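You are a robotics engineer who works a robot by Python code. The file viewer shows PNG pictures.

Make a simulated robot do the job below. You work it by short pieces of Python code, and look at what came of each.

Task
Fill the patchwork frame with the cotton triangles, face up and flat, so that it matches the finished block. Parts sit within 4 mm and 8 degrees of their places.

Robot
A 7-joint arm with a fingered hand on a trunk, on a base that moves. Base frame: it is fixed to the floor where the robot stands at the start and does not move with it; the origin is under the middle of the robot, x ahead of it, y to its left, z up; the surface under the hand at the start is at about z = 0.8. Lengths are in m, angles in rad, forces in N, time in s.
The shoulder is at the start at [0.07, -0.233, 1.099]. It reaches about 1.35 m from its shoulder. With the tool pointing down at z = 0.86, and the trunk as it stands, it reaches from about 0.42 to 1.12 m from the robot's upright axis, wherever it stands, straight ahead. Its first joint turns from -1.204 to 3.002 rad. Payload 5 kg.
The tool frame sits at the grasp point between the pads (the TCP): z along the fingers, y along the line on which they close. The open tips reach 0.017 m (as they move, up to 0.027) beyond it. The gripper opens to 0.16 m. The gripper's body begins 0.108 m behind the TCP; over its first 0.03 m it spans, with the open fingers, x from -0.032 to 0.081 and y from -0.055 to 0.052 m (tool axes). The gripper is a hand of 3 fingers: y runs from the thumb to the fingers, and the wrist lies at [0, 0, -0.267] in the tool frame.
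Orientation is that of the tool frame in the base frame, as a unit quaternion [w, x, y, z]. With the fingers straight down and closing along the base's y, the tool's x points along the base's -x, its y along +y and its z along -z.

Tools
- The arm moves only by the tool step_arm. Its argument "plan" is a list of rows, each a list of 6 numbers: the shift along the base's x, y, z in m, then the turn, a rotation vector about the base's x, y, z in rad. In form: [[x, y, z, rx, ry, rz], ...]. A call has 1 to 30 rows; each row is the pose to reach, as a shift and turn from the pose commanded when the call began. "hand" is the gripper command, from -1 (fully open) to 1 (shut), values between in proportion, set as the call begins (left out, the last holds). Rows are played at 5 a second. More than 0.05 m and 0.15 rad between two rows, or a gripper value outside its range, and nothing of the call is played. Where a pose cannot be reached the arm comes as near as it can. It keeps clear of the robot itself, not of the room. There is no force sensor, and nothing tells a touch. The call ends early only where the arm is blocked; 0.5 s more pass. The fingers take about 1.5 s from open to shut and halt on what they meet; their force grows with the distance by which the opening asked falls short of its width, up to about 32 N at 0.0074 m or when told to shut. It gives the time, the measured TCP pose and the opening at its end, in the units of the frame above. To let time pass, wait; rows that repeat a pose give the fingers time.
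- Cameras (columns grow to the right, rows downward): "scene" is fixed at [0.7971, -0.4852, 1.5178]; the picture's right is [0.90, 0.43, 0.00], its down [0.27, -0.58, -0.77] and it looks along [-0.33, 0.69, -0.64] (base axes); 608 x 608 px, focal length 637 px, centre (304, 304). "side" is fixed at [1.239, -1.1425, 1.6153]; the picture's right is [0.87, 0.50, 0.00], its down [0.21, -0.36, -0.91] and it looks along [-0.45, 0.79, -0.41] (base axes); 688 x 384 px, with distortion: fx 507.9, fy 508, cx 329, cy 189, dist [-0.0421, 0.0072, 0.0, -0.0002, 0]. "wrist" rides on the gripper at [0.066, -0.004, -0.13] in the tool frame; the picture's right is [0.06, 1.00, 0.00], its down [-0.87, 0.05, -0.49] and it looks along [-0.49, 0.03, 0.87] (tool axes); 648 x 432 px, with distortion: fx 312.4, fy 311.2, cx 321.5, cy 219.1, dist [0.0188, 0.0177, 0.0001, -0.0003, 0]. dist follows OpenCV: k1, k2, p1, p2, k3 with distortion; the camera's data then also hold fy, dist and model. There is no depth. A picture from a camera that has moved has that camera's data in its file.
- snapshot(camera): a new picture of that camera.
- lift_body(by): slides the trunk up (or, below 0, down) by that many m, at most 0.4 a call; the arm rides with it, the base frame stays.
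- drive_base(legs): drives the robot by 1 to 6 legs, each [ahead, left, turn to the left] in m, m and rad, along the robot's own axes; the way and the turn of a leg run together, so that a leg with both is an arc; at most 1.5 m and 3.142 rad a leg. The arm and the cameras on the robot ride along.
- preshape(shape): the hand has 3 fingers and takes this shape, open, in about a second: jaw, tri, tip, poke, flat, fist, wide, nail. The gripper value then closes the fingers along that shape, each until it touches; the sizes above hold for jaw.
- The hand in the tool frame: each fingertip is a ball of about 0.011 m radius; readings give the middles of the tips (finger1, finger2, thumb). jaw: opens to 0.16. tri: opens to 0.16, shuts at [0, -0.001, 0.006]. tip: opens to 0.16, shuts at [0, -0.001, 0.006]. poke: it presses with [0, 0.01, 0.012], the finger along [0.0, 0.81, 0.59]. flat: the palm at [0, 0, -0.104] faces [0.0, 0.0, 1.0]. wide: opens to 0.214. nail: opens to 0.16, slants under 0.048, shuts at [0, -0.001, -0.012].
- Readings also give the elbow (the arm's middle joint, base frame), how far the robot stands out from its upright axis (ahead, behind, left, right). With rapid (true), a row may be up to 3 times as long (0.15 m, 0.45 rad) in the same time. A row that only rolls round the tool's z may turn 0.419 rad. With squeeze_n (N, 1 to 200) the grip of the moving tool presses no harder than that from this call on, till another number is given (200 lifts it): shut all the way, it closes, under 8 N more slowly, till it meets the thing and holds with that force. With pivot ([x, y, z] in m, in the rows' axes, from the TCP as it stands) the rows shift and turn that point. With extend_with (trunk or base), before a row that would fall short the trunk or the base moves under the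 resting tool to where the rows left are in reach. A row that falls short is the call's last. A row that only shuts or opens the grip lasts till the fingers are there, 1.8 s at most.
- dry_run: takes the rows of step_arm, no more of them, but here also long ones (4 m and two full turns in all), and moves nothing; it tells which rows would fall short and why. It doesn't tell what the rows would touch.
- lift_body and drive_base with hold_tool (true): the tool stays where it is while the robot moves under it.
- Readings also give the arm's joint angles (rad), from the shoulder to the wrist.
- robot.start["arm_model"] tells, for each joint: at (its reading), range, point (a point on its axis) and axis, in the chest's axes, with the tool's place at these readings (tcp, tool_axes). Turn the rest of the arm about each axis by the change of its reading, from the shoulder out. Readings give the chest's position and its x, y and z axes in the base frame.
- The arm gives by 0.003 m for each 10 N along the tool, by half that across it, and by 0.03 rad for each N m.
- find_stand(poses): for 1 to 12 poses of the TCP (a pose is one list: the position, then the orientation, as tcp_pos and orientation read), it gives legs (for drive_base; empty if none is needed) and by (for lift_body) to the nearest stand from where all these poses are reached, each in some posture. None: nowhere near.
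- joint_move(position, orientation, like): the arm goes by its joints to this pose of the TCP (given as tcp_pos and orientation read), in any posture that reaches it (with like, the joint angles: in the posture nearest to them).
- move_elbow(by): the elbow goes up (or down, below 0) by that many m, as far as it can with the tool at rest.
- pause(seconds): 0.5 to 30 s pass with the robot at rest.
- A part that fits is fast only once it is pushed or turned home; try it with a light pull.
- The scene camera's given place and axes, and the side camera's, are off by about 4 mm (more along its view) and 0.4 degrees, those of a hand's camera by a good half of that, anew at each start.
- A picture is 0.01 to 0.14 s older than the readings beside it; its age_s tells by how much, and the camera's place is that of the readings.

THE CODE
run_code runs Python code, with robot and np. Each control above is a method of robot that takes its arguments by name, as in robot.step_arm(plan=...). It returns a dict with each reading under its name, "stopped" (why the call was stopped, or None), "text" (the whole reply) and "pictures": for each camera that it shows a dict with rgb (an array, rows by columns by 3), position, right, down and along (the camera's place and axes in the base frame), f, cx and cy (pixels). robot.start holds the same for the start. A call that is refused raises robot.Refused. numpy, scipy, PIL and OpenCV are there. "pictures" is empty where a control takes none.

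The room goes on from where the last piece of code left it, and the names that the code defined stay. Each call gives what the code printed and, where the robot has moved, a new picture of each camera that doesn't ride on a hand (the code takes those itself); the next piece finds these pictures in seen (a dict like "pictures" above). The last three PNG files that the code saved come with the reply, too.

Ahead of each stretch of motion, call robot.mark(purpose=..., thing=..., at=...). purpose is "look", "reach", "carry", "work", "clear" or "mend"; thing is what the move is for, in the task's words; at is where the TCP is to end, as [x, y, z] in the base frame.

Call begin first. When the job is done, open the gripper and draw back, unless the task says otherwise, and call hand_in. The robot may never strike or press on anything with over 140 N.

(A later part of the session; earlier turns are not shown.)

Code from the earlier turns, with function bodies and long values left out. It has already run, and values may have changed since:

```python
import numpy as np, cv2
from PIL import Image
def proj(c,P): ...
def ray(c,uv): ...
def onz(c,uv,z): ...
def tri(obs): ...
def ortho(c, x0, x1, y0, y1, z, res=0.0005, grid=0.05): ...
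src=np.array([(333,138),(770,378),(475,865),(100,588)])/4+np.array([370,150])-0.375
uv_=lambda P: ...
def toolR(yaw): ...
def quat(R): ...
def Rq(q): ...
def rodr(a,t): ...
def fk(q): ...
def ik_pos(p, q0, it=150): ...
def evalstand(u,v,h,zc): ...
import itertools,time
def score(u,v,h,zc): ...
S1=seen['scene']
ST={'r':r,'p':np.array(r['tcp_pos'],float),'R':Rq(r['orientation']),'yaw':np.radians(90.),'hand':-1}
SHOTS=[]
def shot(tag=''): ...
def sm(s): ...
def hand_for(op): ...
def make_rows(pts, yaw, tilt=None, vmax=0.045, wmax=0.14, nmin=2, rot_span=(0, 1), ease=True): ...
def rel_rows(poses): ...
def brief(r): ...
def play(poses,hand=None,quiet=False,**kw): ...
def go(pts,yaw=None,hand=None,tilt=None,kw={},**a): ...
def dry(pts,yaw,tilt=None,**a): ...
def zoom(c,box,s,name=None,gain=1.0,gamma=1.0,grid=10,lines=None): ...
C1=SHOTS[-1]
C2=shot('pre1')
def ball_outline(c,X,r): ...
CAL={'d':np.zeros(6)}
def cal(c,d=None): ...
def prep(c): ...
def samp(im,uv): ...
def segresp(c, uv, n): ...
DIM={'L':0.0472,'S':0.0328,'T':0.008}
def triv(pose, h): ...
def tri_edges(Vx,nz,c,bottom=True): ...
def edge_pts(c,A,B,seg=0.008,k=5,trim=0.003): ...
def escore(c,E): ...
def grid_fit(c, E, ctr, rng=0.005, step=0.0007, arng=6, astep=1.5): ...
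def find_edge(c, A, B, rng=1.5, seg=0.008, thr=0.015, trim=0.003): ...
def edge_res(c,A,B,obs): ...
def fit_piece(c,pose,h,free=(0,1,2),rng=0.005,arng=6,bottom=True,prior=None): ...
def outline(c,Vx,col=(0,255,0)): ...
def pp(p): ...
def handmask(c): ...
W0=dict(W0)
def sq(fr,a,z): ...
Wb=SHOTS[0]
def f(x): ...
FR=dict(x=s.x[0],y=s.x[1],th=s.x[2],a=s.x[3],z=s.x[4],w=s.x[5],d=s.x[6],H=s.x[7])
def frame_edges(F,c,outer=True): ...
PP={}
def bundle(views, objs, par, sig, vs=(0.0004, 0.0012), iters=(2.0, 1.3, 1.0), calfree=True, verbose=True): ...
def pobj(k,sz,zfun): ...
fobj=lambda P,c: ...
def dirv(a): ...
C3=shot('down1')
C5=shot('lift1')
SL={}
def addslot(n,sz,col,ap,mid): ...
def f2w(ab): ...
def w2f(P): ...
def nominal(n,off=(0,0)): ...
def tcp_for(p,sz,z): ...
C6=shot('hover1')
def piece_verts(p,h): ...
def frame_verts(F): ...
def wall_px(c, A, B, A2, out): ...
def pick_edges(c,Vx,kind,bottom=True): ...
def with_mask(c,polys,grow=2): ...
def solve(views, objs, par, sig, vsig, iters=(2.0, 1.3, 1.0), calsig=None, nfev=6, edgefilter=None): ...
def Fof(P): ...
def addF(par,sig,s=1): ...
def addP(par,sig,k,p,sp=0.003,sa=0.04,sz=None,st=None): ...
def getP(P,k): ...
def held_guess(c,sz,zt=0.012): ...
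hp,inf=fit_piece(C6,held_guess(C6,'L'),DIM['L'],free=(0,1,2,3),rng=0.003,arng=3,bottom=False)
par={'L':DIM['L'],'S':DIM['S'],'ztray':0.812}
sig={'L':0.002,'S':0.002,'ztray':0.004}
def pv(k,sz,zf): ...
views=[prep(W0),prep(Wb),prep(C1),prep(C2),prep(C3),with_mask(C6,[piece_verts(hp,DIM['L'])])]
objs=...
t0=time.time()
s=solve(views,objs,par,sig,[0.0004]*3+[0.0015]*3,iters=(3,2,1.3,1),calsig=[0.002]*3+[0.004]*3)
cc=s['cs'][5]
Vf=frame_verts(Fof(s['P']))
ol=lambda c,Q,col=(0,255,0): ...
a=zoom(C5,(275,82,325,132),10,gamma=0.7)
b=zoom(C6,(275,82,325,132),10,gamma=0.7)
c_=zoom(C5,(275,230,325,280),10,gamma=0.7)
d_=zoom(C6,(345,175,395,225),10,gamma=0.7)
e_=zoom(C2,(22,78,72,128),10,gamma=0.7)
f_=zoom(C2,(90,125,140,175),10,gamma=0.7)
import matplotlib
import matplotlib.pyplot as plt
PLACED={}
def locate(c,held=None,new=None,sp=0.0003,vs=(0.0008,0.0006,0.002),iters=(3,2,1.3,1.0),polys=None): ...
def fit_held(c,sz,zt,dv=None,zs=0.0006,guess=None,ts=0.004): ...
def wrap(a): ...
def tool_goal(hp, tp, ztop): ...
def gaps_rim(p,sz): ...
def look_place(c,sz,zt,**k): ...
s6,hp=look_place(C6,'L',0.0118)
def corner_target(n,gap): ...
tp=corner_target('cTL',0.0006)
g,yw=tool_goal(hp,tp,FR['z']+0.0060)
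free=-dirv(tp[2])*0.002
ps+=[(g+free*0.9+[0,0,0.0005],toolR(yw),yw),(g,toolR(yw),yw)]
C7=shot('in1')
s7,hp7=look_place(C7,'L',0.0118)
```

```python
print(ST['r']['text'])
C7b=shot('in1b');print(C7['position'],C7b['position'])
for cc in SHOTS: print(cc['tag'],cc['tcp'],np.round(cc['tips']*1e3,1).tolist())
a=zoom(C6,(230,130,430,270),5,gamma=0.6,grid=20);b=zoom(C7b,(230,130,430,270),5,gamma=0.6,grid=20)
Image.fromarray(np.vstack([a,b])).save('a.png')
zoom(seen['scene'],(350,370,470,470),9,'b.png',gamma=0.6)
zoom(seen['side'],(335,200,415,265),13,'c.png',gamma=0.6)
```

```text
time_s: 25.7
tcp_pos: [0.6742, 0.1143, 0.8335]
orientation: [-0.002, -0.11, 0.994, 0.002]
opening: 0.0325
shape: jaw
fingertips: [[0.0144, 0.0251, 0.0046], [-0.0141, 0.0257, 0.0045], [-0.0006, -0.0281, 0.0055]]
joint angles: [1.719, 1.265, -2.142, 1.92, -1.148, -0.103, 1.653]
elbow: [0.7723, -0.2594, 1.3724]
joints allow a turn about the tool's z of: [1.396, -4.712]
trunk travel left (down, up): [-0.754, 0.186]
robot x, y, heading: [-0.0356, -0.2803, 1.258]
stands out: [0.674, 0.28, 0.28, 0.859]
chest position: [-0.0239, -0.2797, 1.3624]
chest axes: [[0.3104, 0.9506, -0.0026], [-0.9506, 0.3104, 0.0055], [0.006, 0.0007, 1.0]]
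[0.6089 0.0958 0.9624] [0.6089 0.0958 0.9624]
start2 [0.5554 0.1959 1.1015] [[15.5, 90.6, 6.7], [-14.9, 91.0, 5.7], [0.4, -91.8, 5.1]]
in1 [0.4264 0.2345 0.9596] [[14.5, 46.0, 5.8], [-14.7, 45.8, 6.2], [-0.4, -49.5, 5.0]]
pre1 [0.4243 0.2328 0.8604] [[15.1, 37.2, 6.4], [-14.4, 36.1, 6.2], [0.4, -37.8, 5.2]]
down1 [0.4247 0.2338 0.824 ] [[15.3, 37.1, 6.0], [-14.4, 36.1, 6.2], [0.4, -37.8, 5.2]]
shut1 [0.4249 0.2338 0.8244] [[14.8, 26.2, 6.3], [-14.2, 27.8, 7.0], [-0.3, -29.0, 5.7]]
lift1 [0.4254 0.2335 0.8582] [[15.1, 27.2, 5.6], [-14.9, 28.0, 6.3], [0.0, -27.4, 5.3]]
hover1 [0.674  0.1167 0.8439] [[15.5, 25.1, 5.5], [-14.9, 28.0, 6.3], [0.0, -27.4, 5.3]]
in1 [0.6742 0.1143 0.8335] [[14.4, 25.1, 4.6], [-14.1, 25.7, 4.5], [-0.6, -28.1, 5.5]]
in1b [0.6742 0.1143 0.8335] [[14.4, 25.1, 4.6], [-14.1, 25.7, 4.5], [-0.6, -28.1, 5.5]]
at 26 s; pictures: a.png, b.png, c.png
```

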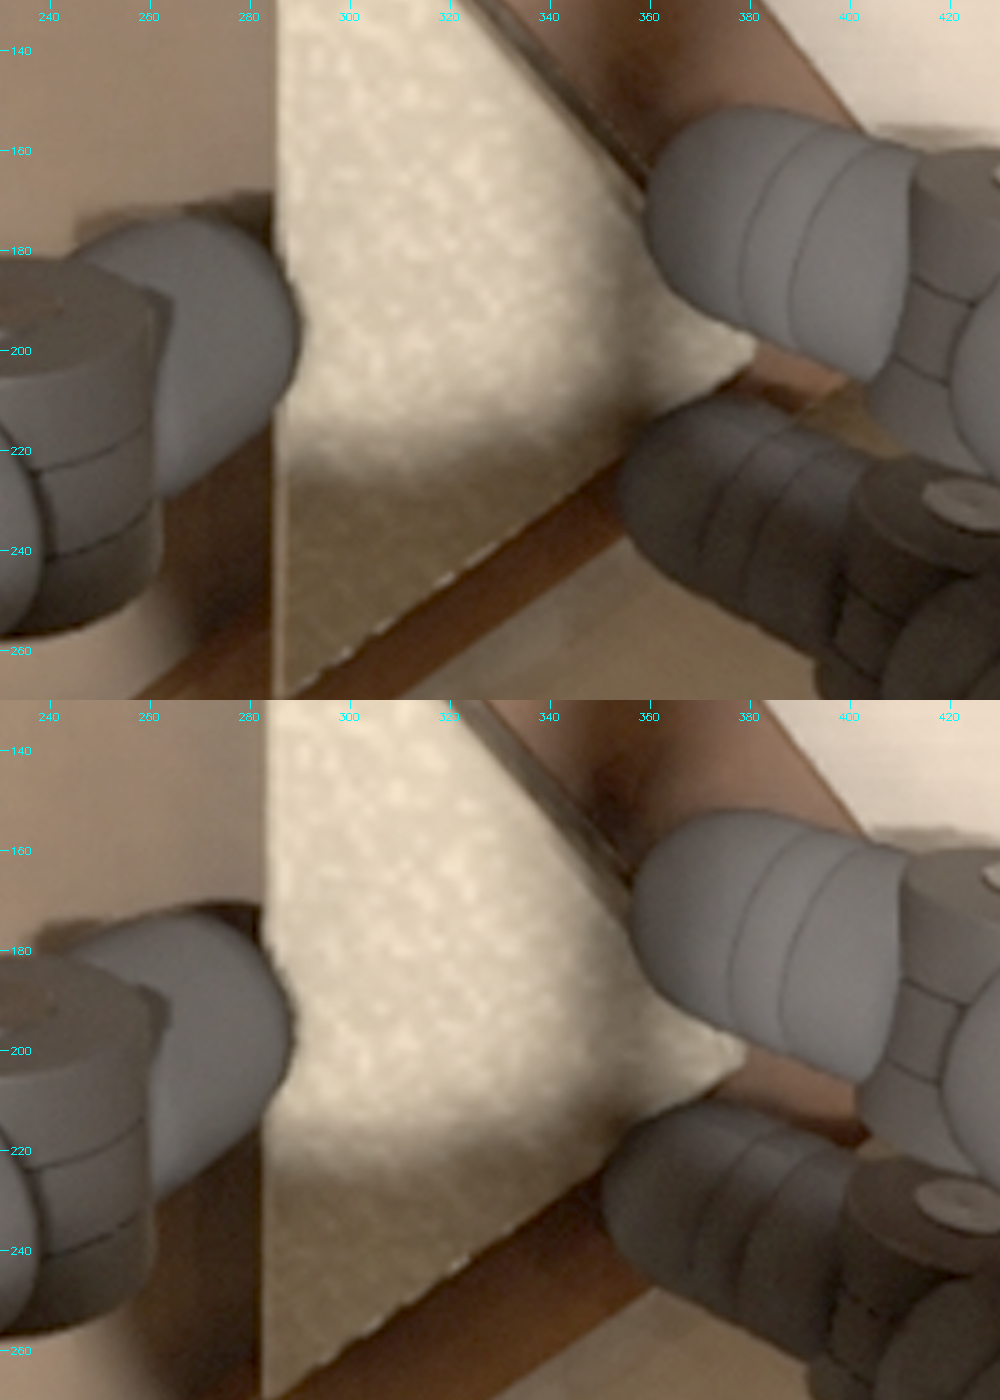

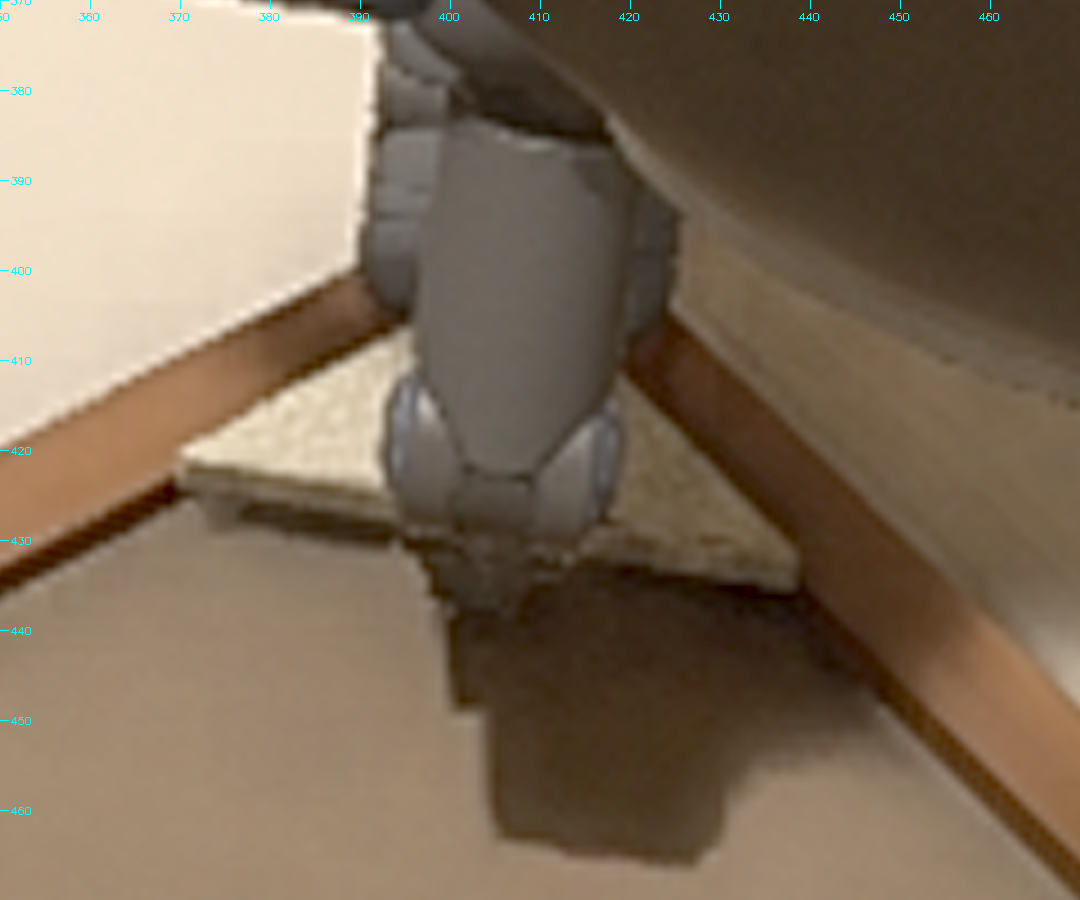

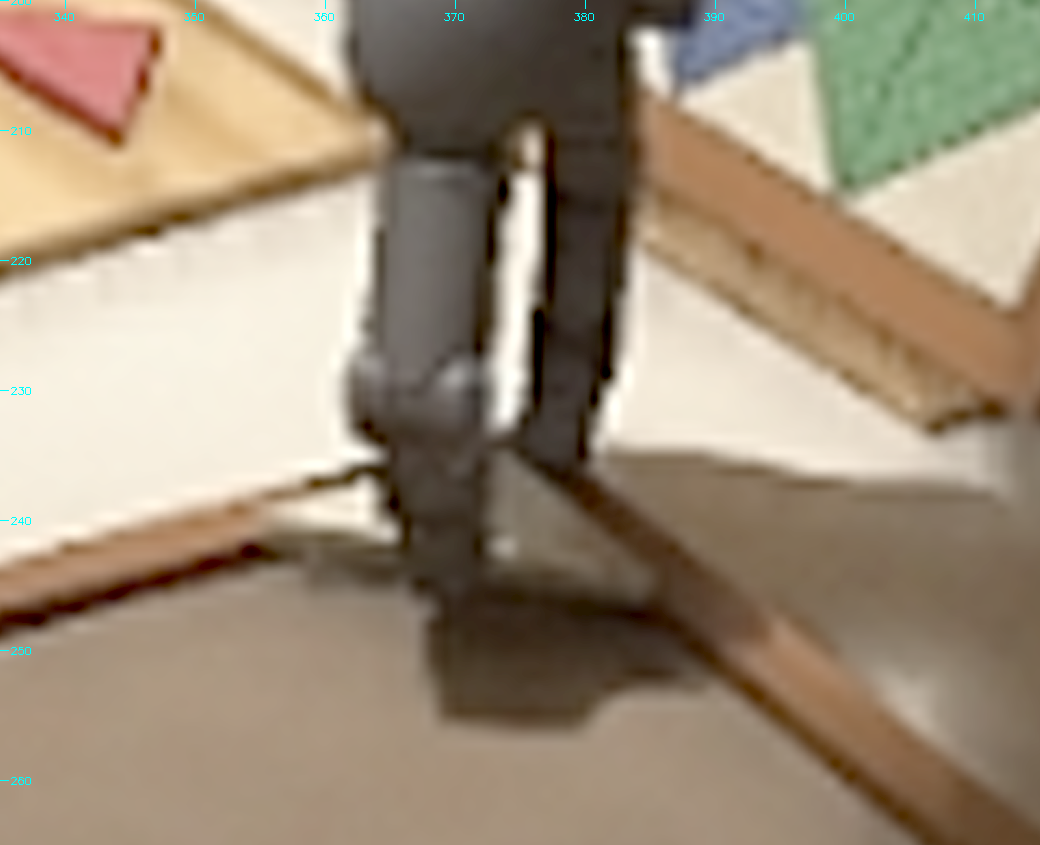

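```python
def tipcirc(cc):
    return [(ball_outline(cal(cc),cc['tcp']+cc['Rt']@t,r_),(0,255,0)) for t,r_ in zip(cc['tips'],(0.0102,0.0102,0.0117))]
a=zoom(Wb,(80,150,180,240),7,gamma=0.5,lines=tipcirc(Wb));b=zoom(Wb,(460,150,580,270),5.25,gamma=0.5,lines=tipcirc(Wb))
a2=zoom(C7b,(220,150,320,240),7,gamma=0.5,lines=tipcirc(C7b));b2=zoom(C7b,(330,140,450,260),5.25,gamma=0.5,lines=tipcirc(C7b))
Image.fromarray(np.vstack([np.hstack([a,b]),np.hstack([a2,b2])])).save('a.png')
# scene camera fitted to the frame
def fit_fixed(c,d0=np.zeros(6),polys=(),iters=(5,3,2,1.3)):
    cc=dict(c);cc['tips']=np.zeros((0,3));cc['tcp']=np.zeros(3);cc['Rt']=np.eye(3);cc.pop('G',None);prep(cc);m=cc['mask']
    for P_ in polys: cv2.fillConvexPoly(m,np.int32(P_),1)
    cc['dv']=d0;k=CAL['d'];CAL['d']=np.zeros(6)
    try: s=solve([cc],[('F','F',lambda P:frame_verts(FR),[0])],{},{},[0.005]*3+[0.007]*3,iters=iters)
    finally: CAL['d']=k
    return s
sS=fit_fixed(S1);print(sS['dv']*1e3,sS['rms'])
Sc=dict(sS['cs'][0]);Sc['rgb']=seen['scene']['rgb']
Vf=frame_verts(FR);L=[ol(Sc,Vf[:4]),ol(Sc,Vf[8:12])]
for z,col in ((hp7[3],(255,0,0)),(hp7[3]-0.004,(0,128,255))):
    cp=cal(C7)['position'];q=hp7.copy();k=(cp[2]-z)/(cp[2]-hp7[3]);q[:2]=cp[:2]+(hp7[:2]-cp[:2])*k;q[3]=z;L.append(ol(Sc,triv(q,DIM['L']*k)[0],col))
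zoom(Sc,(350,385,460,455),12,'b.png',gamma=0.6,lines=L)
```

```text
[[-3.9103 -4.984  -1.242   4.0481  3.589   1.4603]] 0.11002690454004989
at 26 s; pictures: a.png, b.png
```

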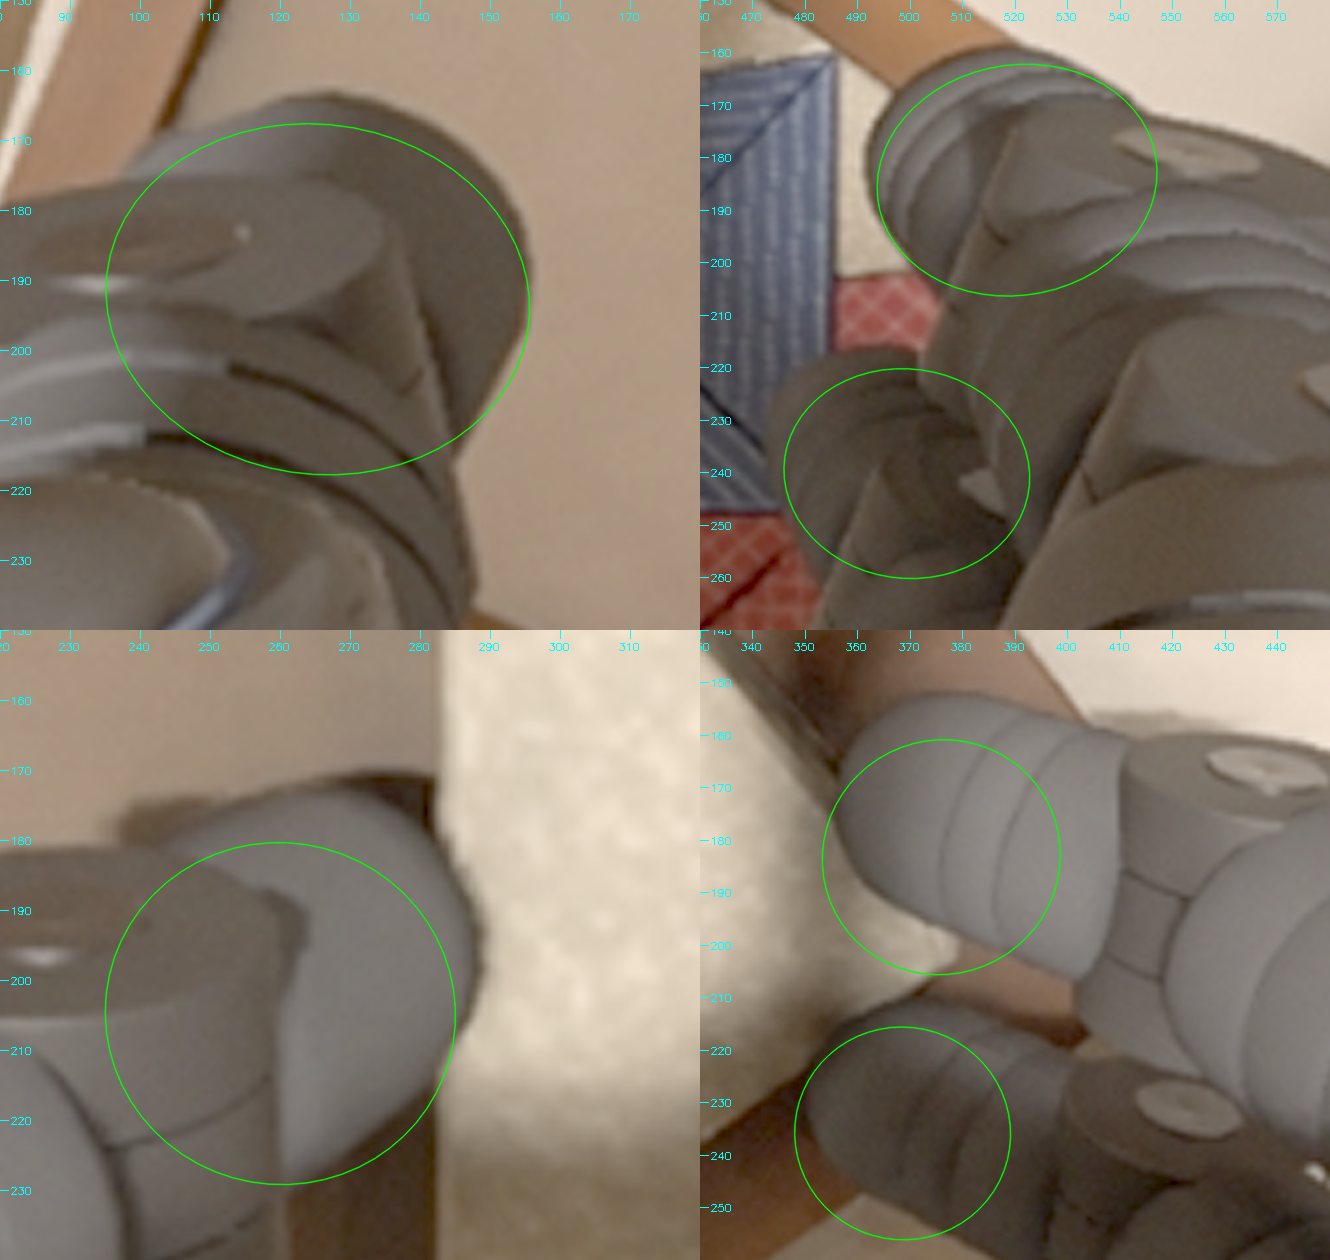

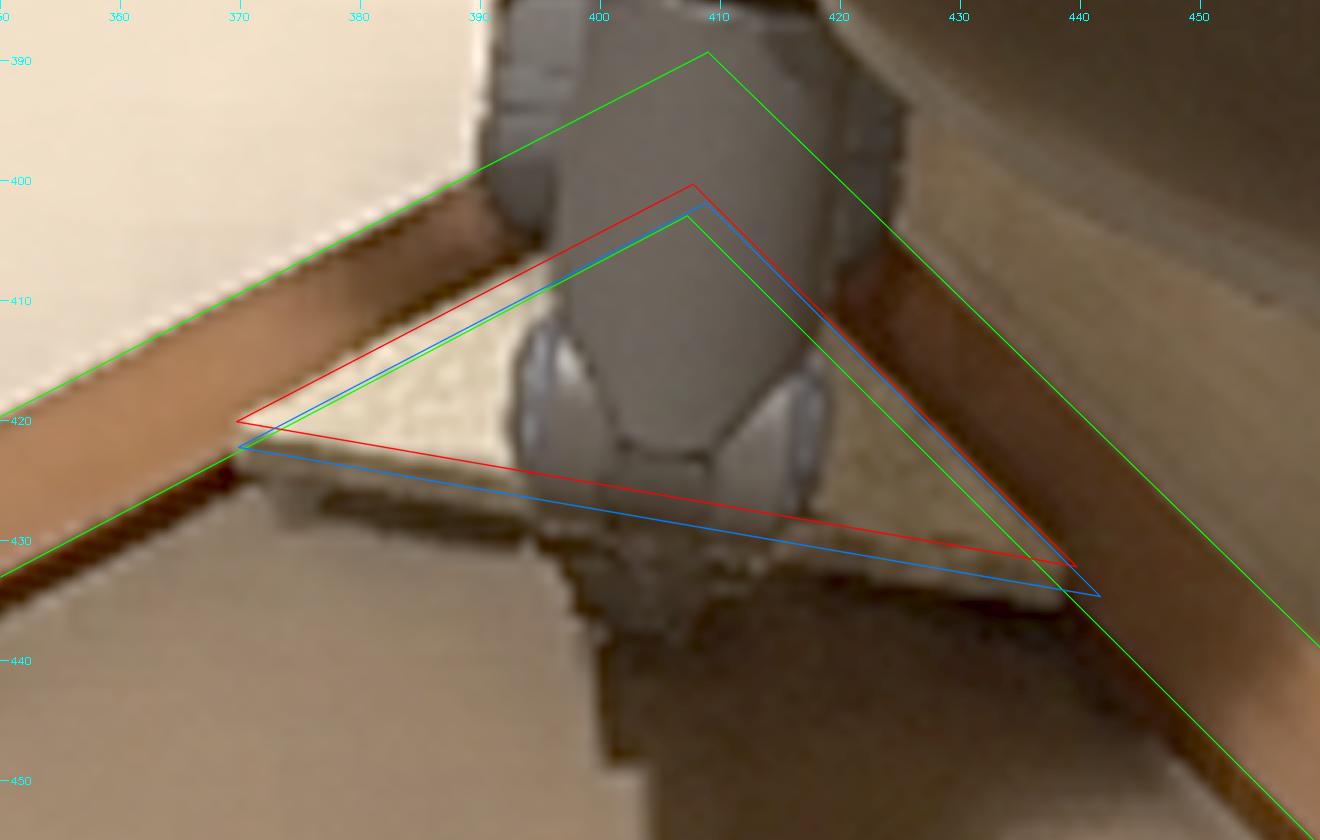

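```python
for cc in [W0]+SHOTS:
    Rc=np.array([cc['right'],cc['down'],cc['along']]);print(cc['tag'],np.round(cc['Rt'].T@(cc['position']-cc['tcp'])*1e3,1),np.round(cc['Rt'].T@Rc[2],4),np.round(cc['Rt'].T@Rc[0],4))
L=[ol(Sc,Vf[:4]),ol(Sc,Vf[8:12])]
for dz,col in ((0,(255,0,0)),(-0.006,(0,128,255))):
    for t,r_ in zip(C7['tips'],(0.0102,0.0102,0.0117)): L.append((ball_outline(Sc,C7['tcp']+C7['Rt']@t+[0,0,dz],r_),col))
zoom(Sc,(375,385,440,450),14,'b.png',gamma=0.45,lines=L)
zoom(Sc,(375,385,440,450),14,'a.png',gamma=0.45)
```

```text
w0 [  68.1   -5.5 -129.6] [-0.4897  0.0337  0.8713] [ 0.0631  0.998  -0.0032]
start2 [  67.3   -4.2 -129.7] [-0.4913  0.0274  0.8706] [0.0589 0.9982 0.0018]
in1 [  65.3   -4.2 -128.4] [-0.4913  0.0291  0.8705] [0.0613 0.9981 0.0012]
pre1 [  66.2   -4.3 -129.4] [-0.4906  0.0312  0.8708] [ 0.0627  0.998  -0.0004]
down1 [  67.1   -5.3 -128.4] [-0.4936  0.0316  0.8691] [0.0653 0.9979 0.0007]
shut1 [  67.1   -5.5 -128.4] [-0.4928  0.0326  0.8696] [ 0.0656  0.9979 -0.0004]
lift1 [  68.2   -4.7 -129.2] [-0.491   0.0332  0.8706] [ 0.0664  0.9978 -0.0005]
hover1 [  66.9   -4.6 -129.9] [-0.4918  0.0289  0.8703] [0.0605 0.9982 0.0011]
in1 [  68.2   -3.2 -128.7] [-0.4906  0.0314  0.8708] [ 0.0624  0.9981 -0.001 ]
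in1b [  68.2   -3.2 -128.7] [-0.4906  0.0314  0.8708] [ 0.0624  0.9981 -0.001 ]
at 26 s; pictures: b.png, a.png
```

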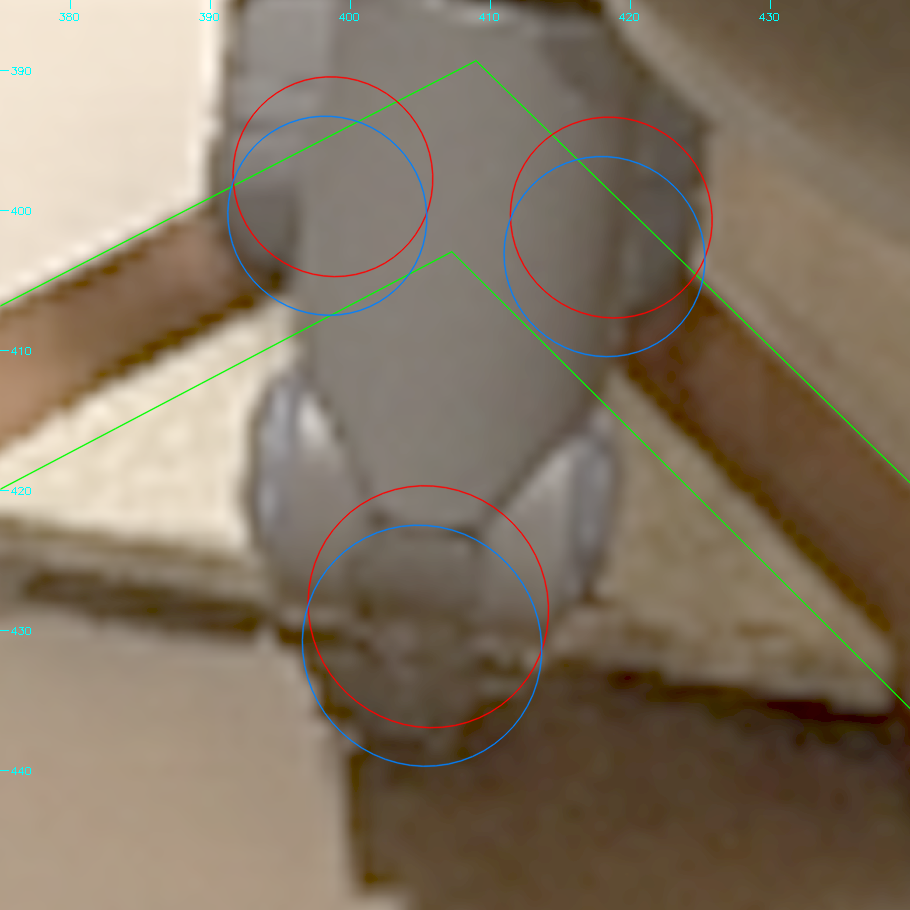

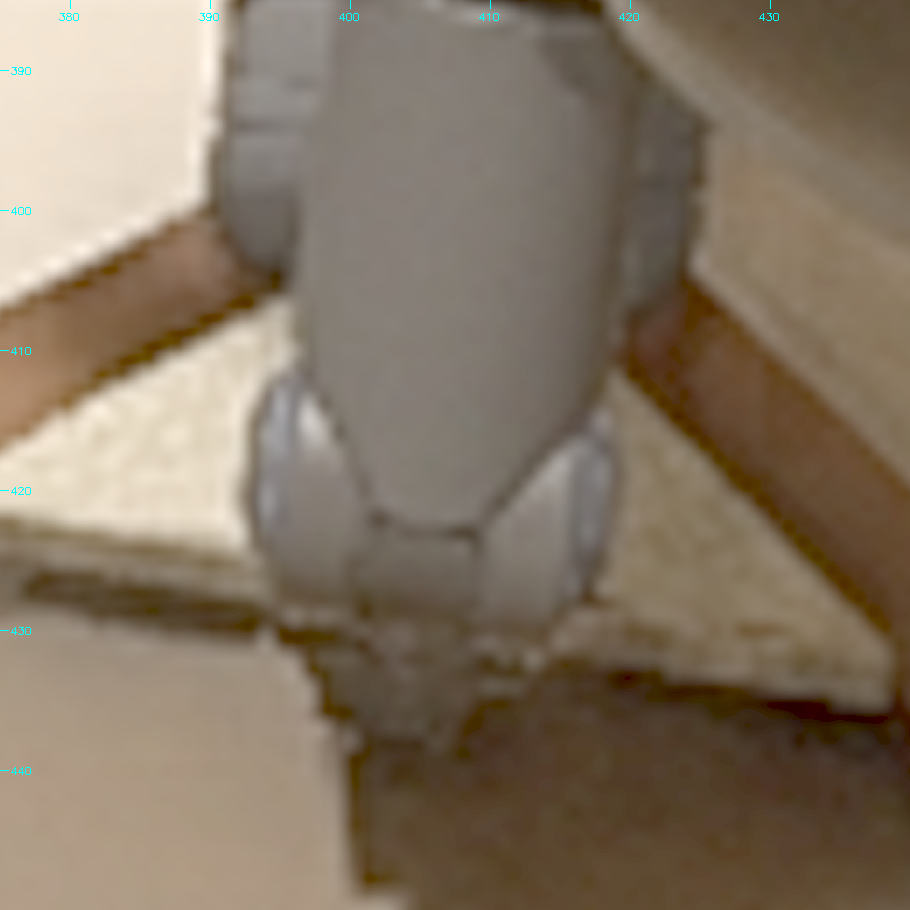

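```python
r=go([ST['p']+[0,0,0.0055]],nmin=1);print(r['fingertips'])
C8=shot('in1c');print('cam z - cmd',C8['position'][2]-ST['p'][2]);s8,hp8=look_place(C8,'L',0.0118);print(gaps_rim(hp8,'L'))
zoom(C8,(200,50,430,310),5,'a.png',gamma=0.6,grid=50,lines=[ol(s8['cs'][0],Vf[:4]),ol(s8['cs'][0],triv(hp8,DIM['L'])[0],(255,0,0))])
```

```text
t 26.5 tcp [0.6728, 0.1138, 0.8363] err mm [-0.6 -0.5  0.5] mrad [-2.  4. -5.] open 0.0325 q [ 1.72  1.27 -2.14  1.92 -1.16 -0.1   1.66] elb [0.81 0.13 1.37] 
[[0.0153, 0.0258, 0.0057], [-0.0146, 0.0268, 0.006], [-0.0006, -0.0281, 0.0055]]
cam z - cmd 0.1288723733501137
view [-0.   0.1 -0.   0.4  0.2  0.4] rms 0.22 held [0.6769 0.0963 102.6 deg z 0.8236 tilt 0.0 0.0] [5, 7, 5] 0.13 [0.02, 0.03, 0.04] zt 0.0127
[[ 1.12  1.44]
 [ 1.18 70.45]
 [70.13  1.37]]
at 27 s; pictures: scene, side, a.png
```

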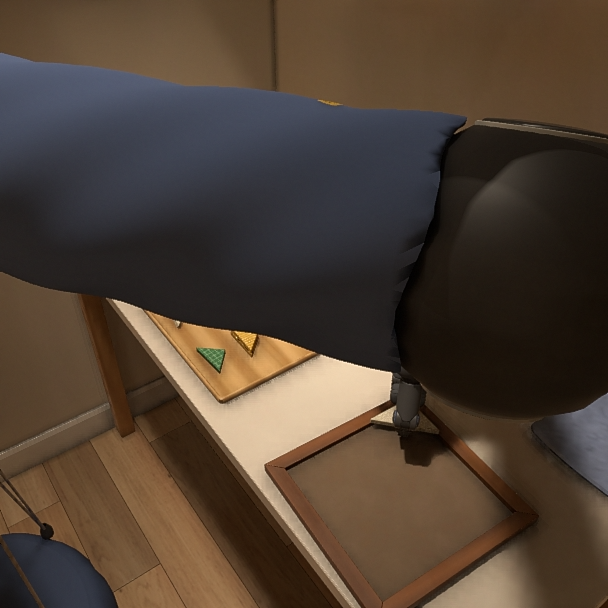

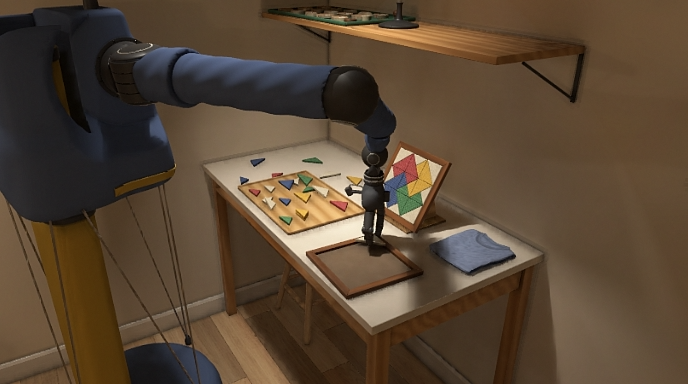

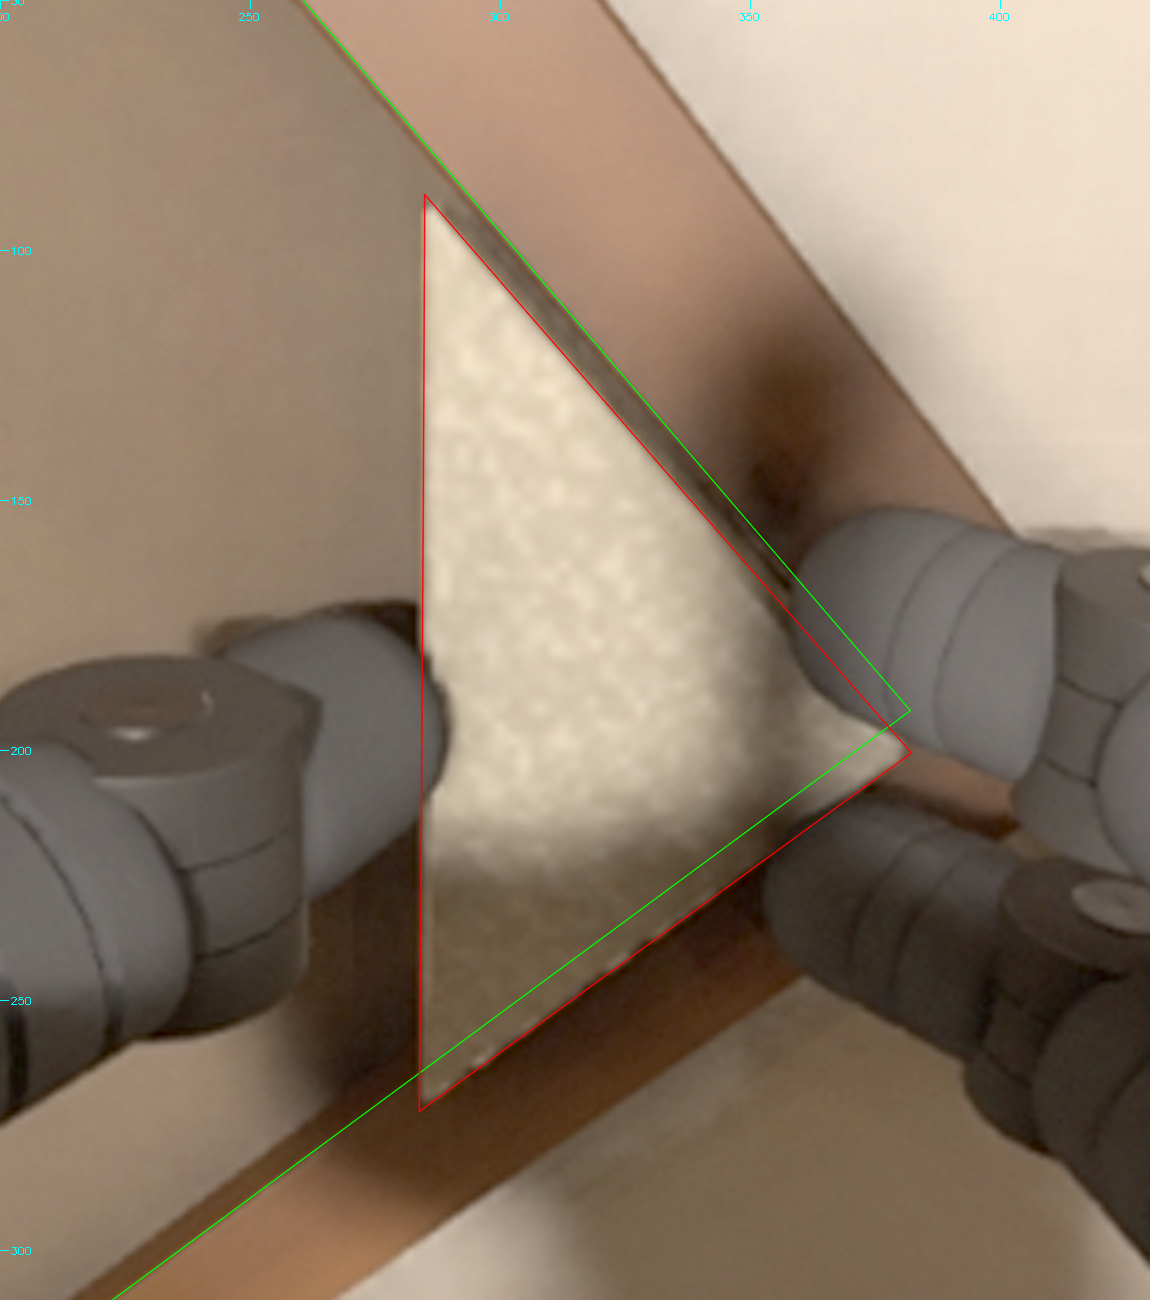

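```python
g,yw=tool_goal(hp8,tp,hp8[3]-0.0005);print(g-ST['p'])
r=go([g],yw,nmin=1)
C9=shot('in1d');s9,hp9=look_place(C9,'L',0.0118);print(gaps_rim(hp9,'L'))
robot.mark(purpose='clear',thing='large cream triangle',at=[g[0],g[1],0.86])
r=go([g],hand=hand_for(0.044),nmin=1);print(r['fingertips'])
C10=shot('rel1')
PLACED['cTL']=tp.copy();s10=locate(C10,new=['cTL']);p=getP(s10['P'],'cTL');print(pp(p),gaps_rim(p,'L'),s10['rms'])
zoom(C10,(200,50,430,310),5,'a.png',gamma=0.6,grid=50)
```

```text
[-0.      0.001  -0.0005]
t 27.2 tcp [0.674, 0.1164, 0.8339] err mm [ 0.6  1.1 -1.4] mrad [-2.  4. -4.] open 0.0325 q [ 1.72  1.26 -2.14  1.92 -1.16 -0.1   1.66] elb [0.81 0.13 1.37] 
view [-0.6  0.1  0.1 -0.  -0.4 -0.1] rms 0.18 held [0.6768 0.0978 102.6 deg z 0.8224 tilt 0.0 0.0] [5, 7, 5] 0.14 [-0.01, -0.01, -0.02] zt 0.0115
[[ 0.34  0.24]
 [ 0.39 69.26]
 [69.36  0.2 ]]
t 28.3 tcp [0.6743, 0.1166, 0.8342] err mm [ 0.9  1.3 -1.1] mrad [-2.  4. -4.] open 0.0432 q [ 1.72  1.26 -2.14  1.92 -1.16 -0.1   1.66] elb [0.81 0.13 1.37] 
[[0.0154, 0.0322, 0.006], [-0.0153, 0.0318, 0.0068], [0.0005, -0.0343, 0.0046]]
[0.6777 0.0963 103.2 deg z 0.8125 tilt 0.0 0.0] [[ 1.5   1.38]
 [ 2.23 70.39]
 [70.51  0.65]] 0.2607120182167754
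at 28 s; pictures: scene, side, a.png
```

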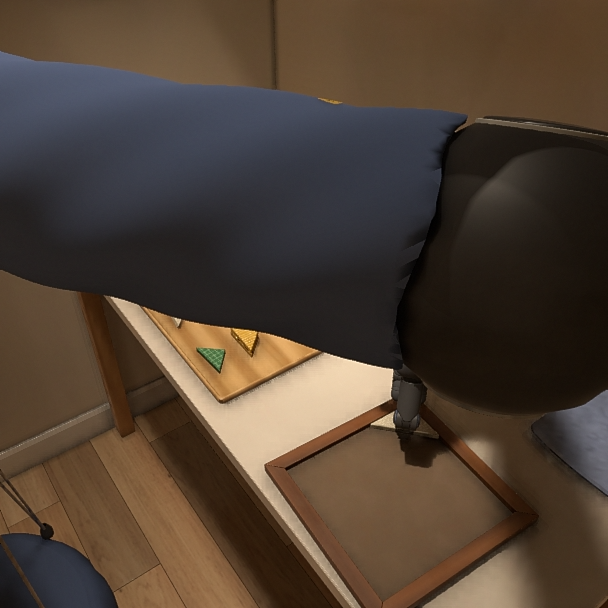

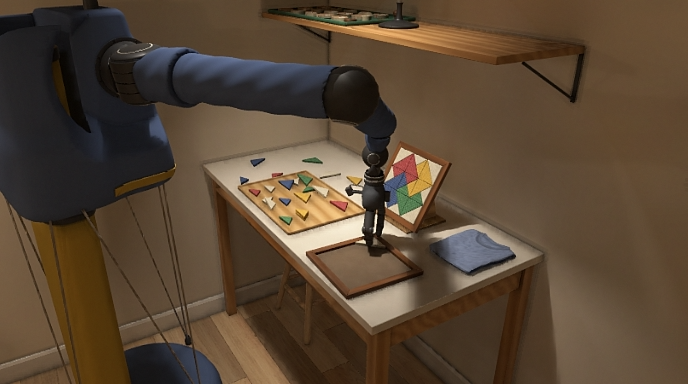

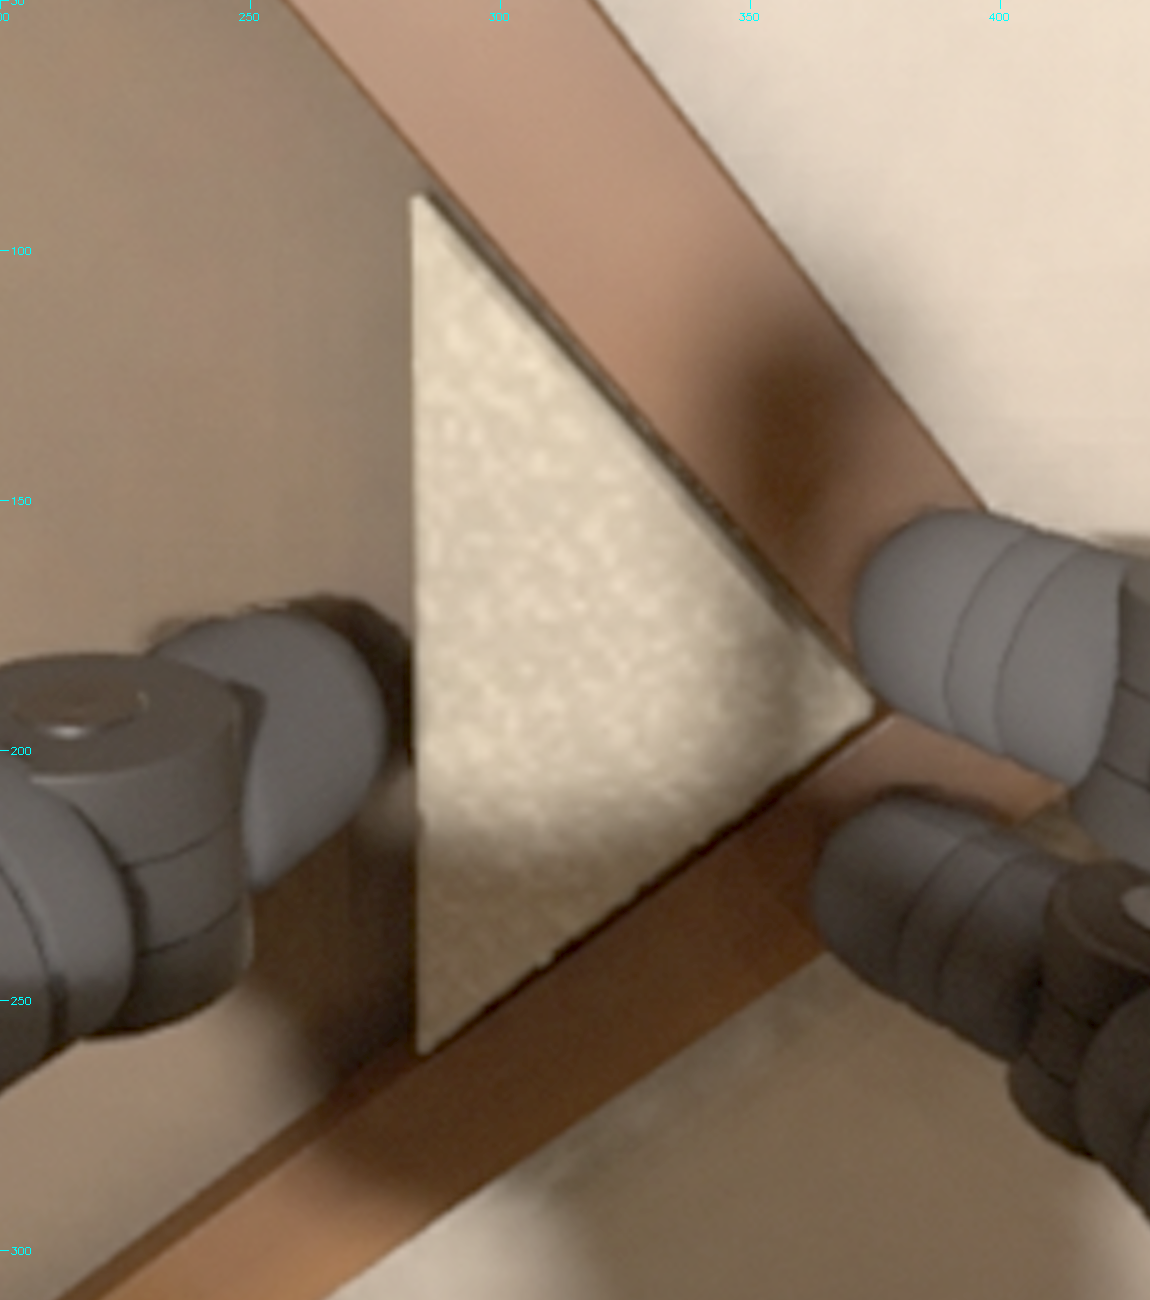

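```python
def profile(c,A,B,t0=0.15,t1=0.45,rng=0.004,n_=33):
    o=np.linspace(-rng,rng,n_);n=np.cross(B-A,[0,0,1.]);n/=np.linalg.norm(n);t=np.linspace(t0,t1,40)
    Pp=A+(B-A)*t[None,:,None]+o[:,None,None]*n;uv=proj(c,Pp).astype(np.float32)
    return o*1e3,cv2.remap(c['rgb'].astype(np.float32),uv[...,0],uv[...,1],cv2.INTER_CUBIC).mean(1)
par={'L':DIM['L']};sig={'L':0.002};addP(par,sig,'p',p)
s=solve([with_mask(C10,[])],[('F','F',lambda P:frame_verts(FR),[0]),('p','P',lambda P:piece_verts(getP(P,'p'),P['L']),[0])],par,sig,[0.0008,0.0008,0.0006,0.002,0.002,0.002],iters=(2,1.3,1,1))
p=getP(s['P'],'p');print(pp(p),s['P']['L'],s['sd']['L'],s['rms'],s['dv']*1e3)
cc=s['cs'][0];Vx=triv(p,s['P']['L'])[0];print(np.round((FR['a']-np.abs(w2f(Vx)))*1e3,2))
for i,(a,b) in [(0,(0.5,0.9)),(0,(0.15,0.35)),(1,(0.05,0.3)),(1,(0.7,0.95)),(2,(0.1,0.4)),(2,(0.6,0.9))]:
    o,pr=profile(cc,Vx[i],Vx[(i+1)%3],a,b,0.003,25);print(i,a,np.round(pr.mean(1)).astype(int))
print(o)
zoom(C10,(265,70,395,280),6.5,'a.png',gamma=0.6,grid=50,lines=[ol(cc,Vf[:4]),ol(cc,Vx,(255,0,0))])
```

```text
[0.6777 0.0964 103.2 deg z 0.8125 tilt 0.0 0.0] 0.04859941742515508 0.000221429513103466 0.2461850831032852 [[-0.5102  0.1379  0.2605  0.2942 -0.0271 -0.5291]]
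[[ 1.62  1.4 ]
 [ 2.36 70.13]
 [70.35  0.66]]
0 0.5 [179 178 178 178 177 174 167 157 148 142 133 116  88  57  40  36  43  50  51  51  60  77  91  96  95]
0 0.15 [84 83 83 84 84 81 74 64 54 48 45 41 35 27 23 21 20 18 18 21 26 30 31 31 31]
1 0.05 [178 177 176 176 176 177 178 177 174 171 163 150 118  88  75  75  75  77  77  77  76  77  77  77  78]
1 0.7 [46 46 46 46 46 46 45 44 43 41 39 30 20 11  8  7  7  8  9  9  9  9  9  9 10]
2 0.1 [47 47 47 48 48 48 48 48 47 45 39 31 22 14  8  5  4  6 10 13 16 16 16 16 16]
2 0.6 [55 54 52 51 50 49 49 48 47 44 39 31 23 15  9  6  5  5  7 11 15 17 17 17 16]
[-3.   -2.75 -2.5  -2.25 -2.   -1.75 -1.5  -1.25 -1.   -0.75 -0.5  -0.25  0.    0.25  0.5   0.75  1.    1.25  1.5   1.75  2.    2.25  2.5   2.75  3.  ]
at 28 s; pictures: a.png
```

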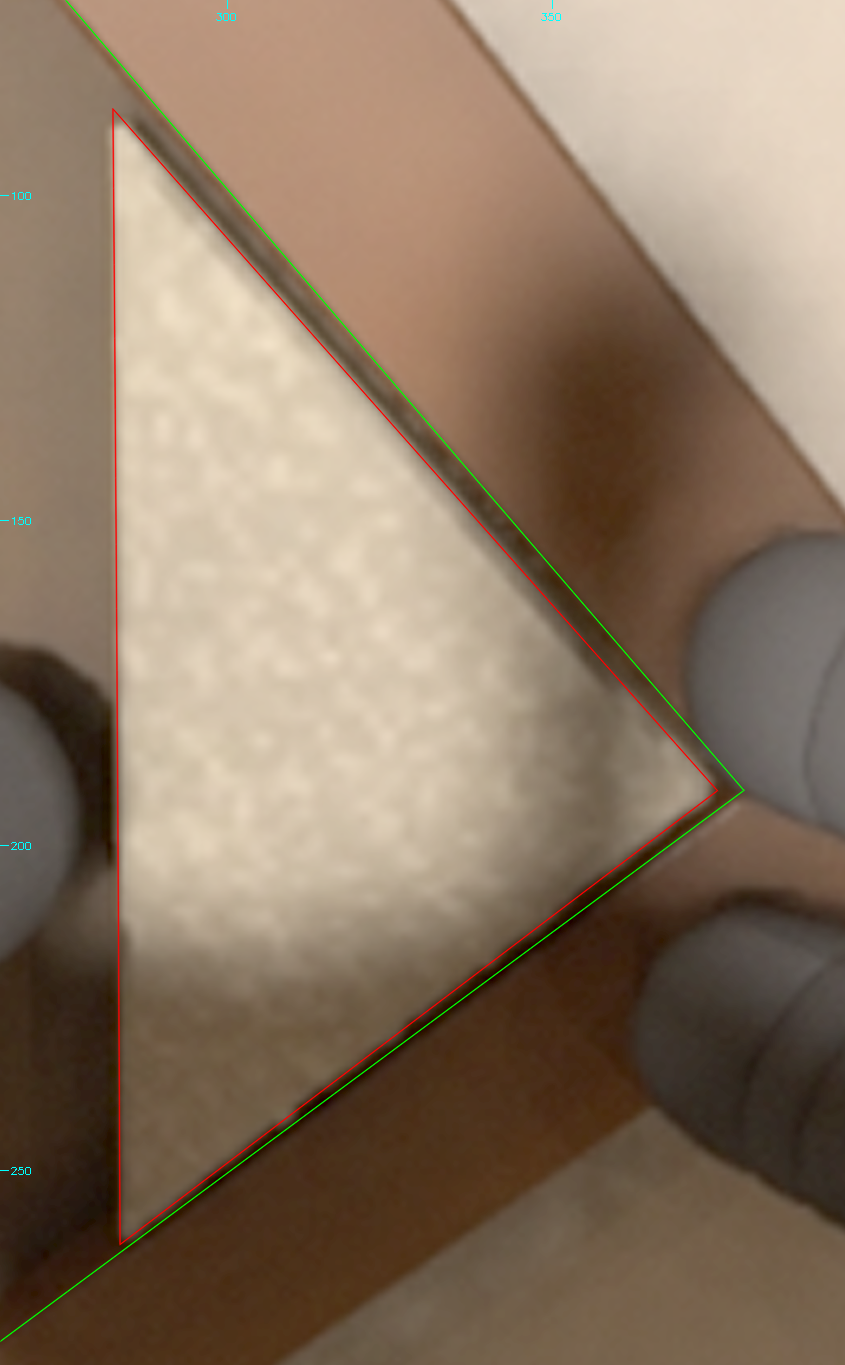

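```python
DIM.update(L=0.0486,S=0.0340);PLACED['cTL']=p.copy()
Pb=s['P'] if False else None
def asview(c):
    cc=dict(c);cc['tips']=np.zeros((0,3));cc['tcp']=np.zeros(3);cc['Rt']=np.eye(3);cc.pop('G',None);return prep(cc)
known={'gS1':([0.3526,0.1012,np.radians(64.7),0.8115],'S'),'yS1':([0.3815,0.1558,np.radians(59.1),0.8195],'S'),'cL1':([0.4163,0.2172,np.radians(62.6),0.8115],'L'),'rL1':([0.4543,0.2858,np.radians(63.4),0.8115],'L')}
objs=[('F','F',lambda P:frame_verts(FR),[0])]+[(k,'P',(lambda v:lambda P:piece_verts(v[0],DIM[v[1]]))(v),[0]) for k,v in known.items()]
cc=asview(S1);cc['dv']=sS['dv'][0];k_=CAL['d'];CAL['d']=np.zeros(6)
sS2=solve([cc],objs,{},{},[0.005]*3+[0.007]*3,iters=(3,2,1.3,1));CAL['d']=k_
print(sS2['dv']*1e3,sS2['rms'])
Sc=dict(sS2['cs'][0]);Sc.pop('tips');Sc.pop('dv')
for nm,a,b in [('outer BL',(382.3,300),(442,112)),('inner BL',tuple(src[3]),(442.5,133)),('inner TR',tuple(src[1]),(436,381)),('inner BR',tuple(src[2]),(346,247)),('outer TR',(583,238.5),(435,406)),('base',(387,313.5),(420,123))]:
    X,e=tri([(Sc,a),(cal(W0),b)]);print(nm,X,uv_(X),e)
Image.fromarray(ortho(Sc,-0.15,0.62,0.02,0.70,0.811,0.0005)).save('a.png')
```

```text
[[-4.2246 -7.696  -0.9283  0.9837  4.0065  1.798 ]] 0.2845663559258314
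outer BL [0.5529 0.3534 0.8126] [0.3222 0.5716 0.8126] [array([-0.2,  0.1]), array([0.1, 0.3])]
inner BL [0.5748 0.3543 0.8278] [0.3412 0.5827 0.8278] [array([ 0.4, -0.2]), array([-0.3, -0.5])]
inner TR [0.808  0.3437 1.0126] [0.5521 0.6828 1.0126] [array([ 0.2, -0.3]), array([-0.3, -0.5])]
inner BR [0.7576 0.2502 0.8322] [0.5515 0.5766 0.8322] [array([-0.4,  0.3]), array([0.2, 0.4])]
outer TR [0.8314 0.3439 1.0275] [0.5726 0.694  1.0275] [array([-0.2,  0.4]), array([0.4, 0.5])]
base [0.5699 0.3311 0.8051] [0.3477 0.5599 0.8051] [array([-0.3,  0.1]), array([0.1, 0.4])]
at 28 s; pictures: a.png
```

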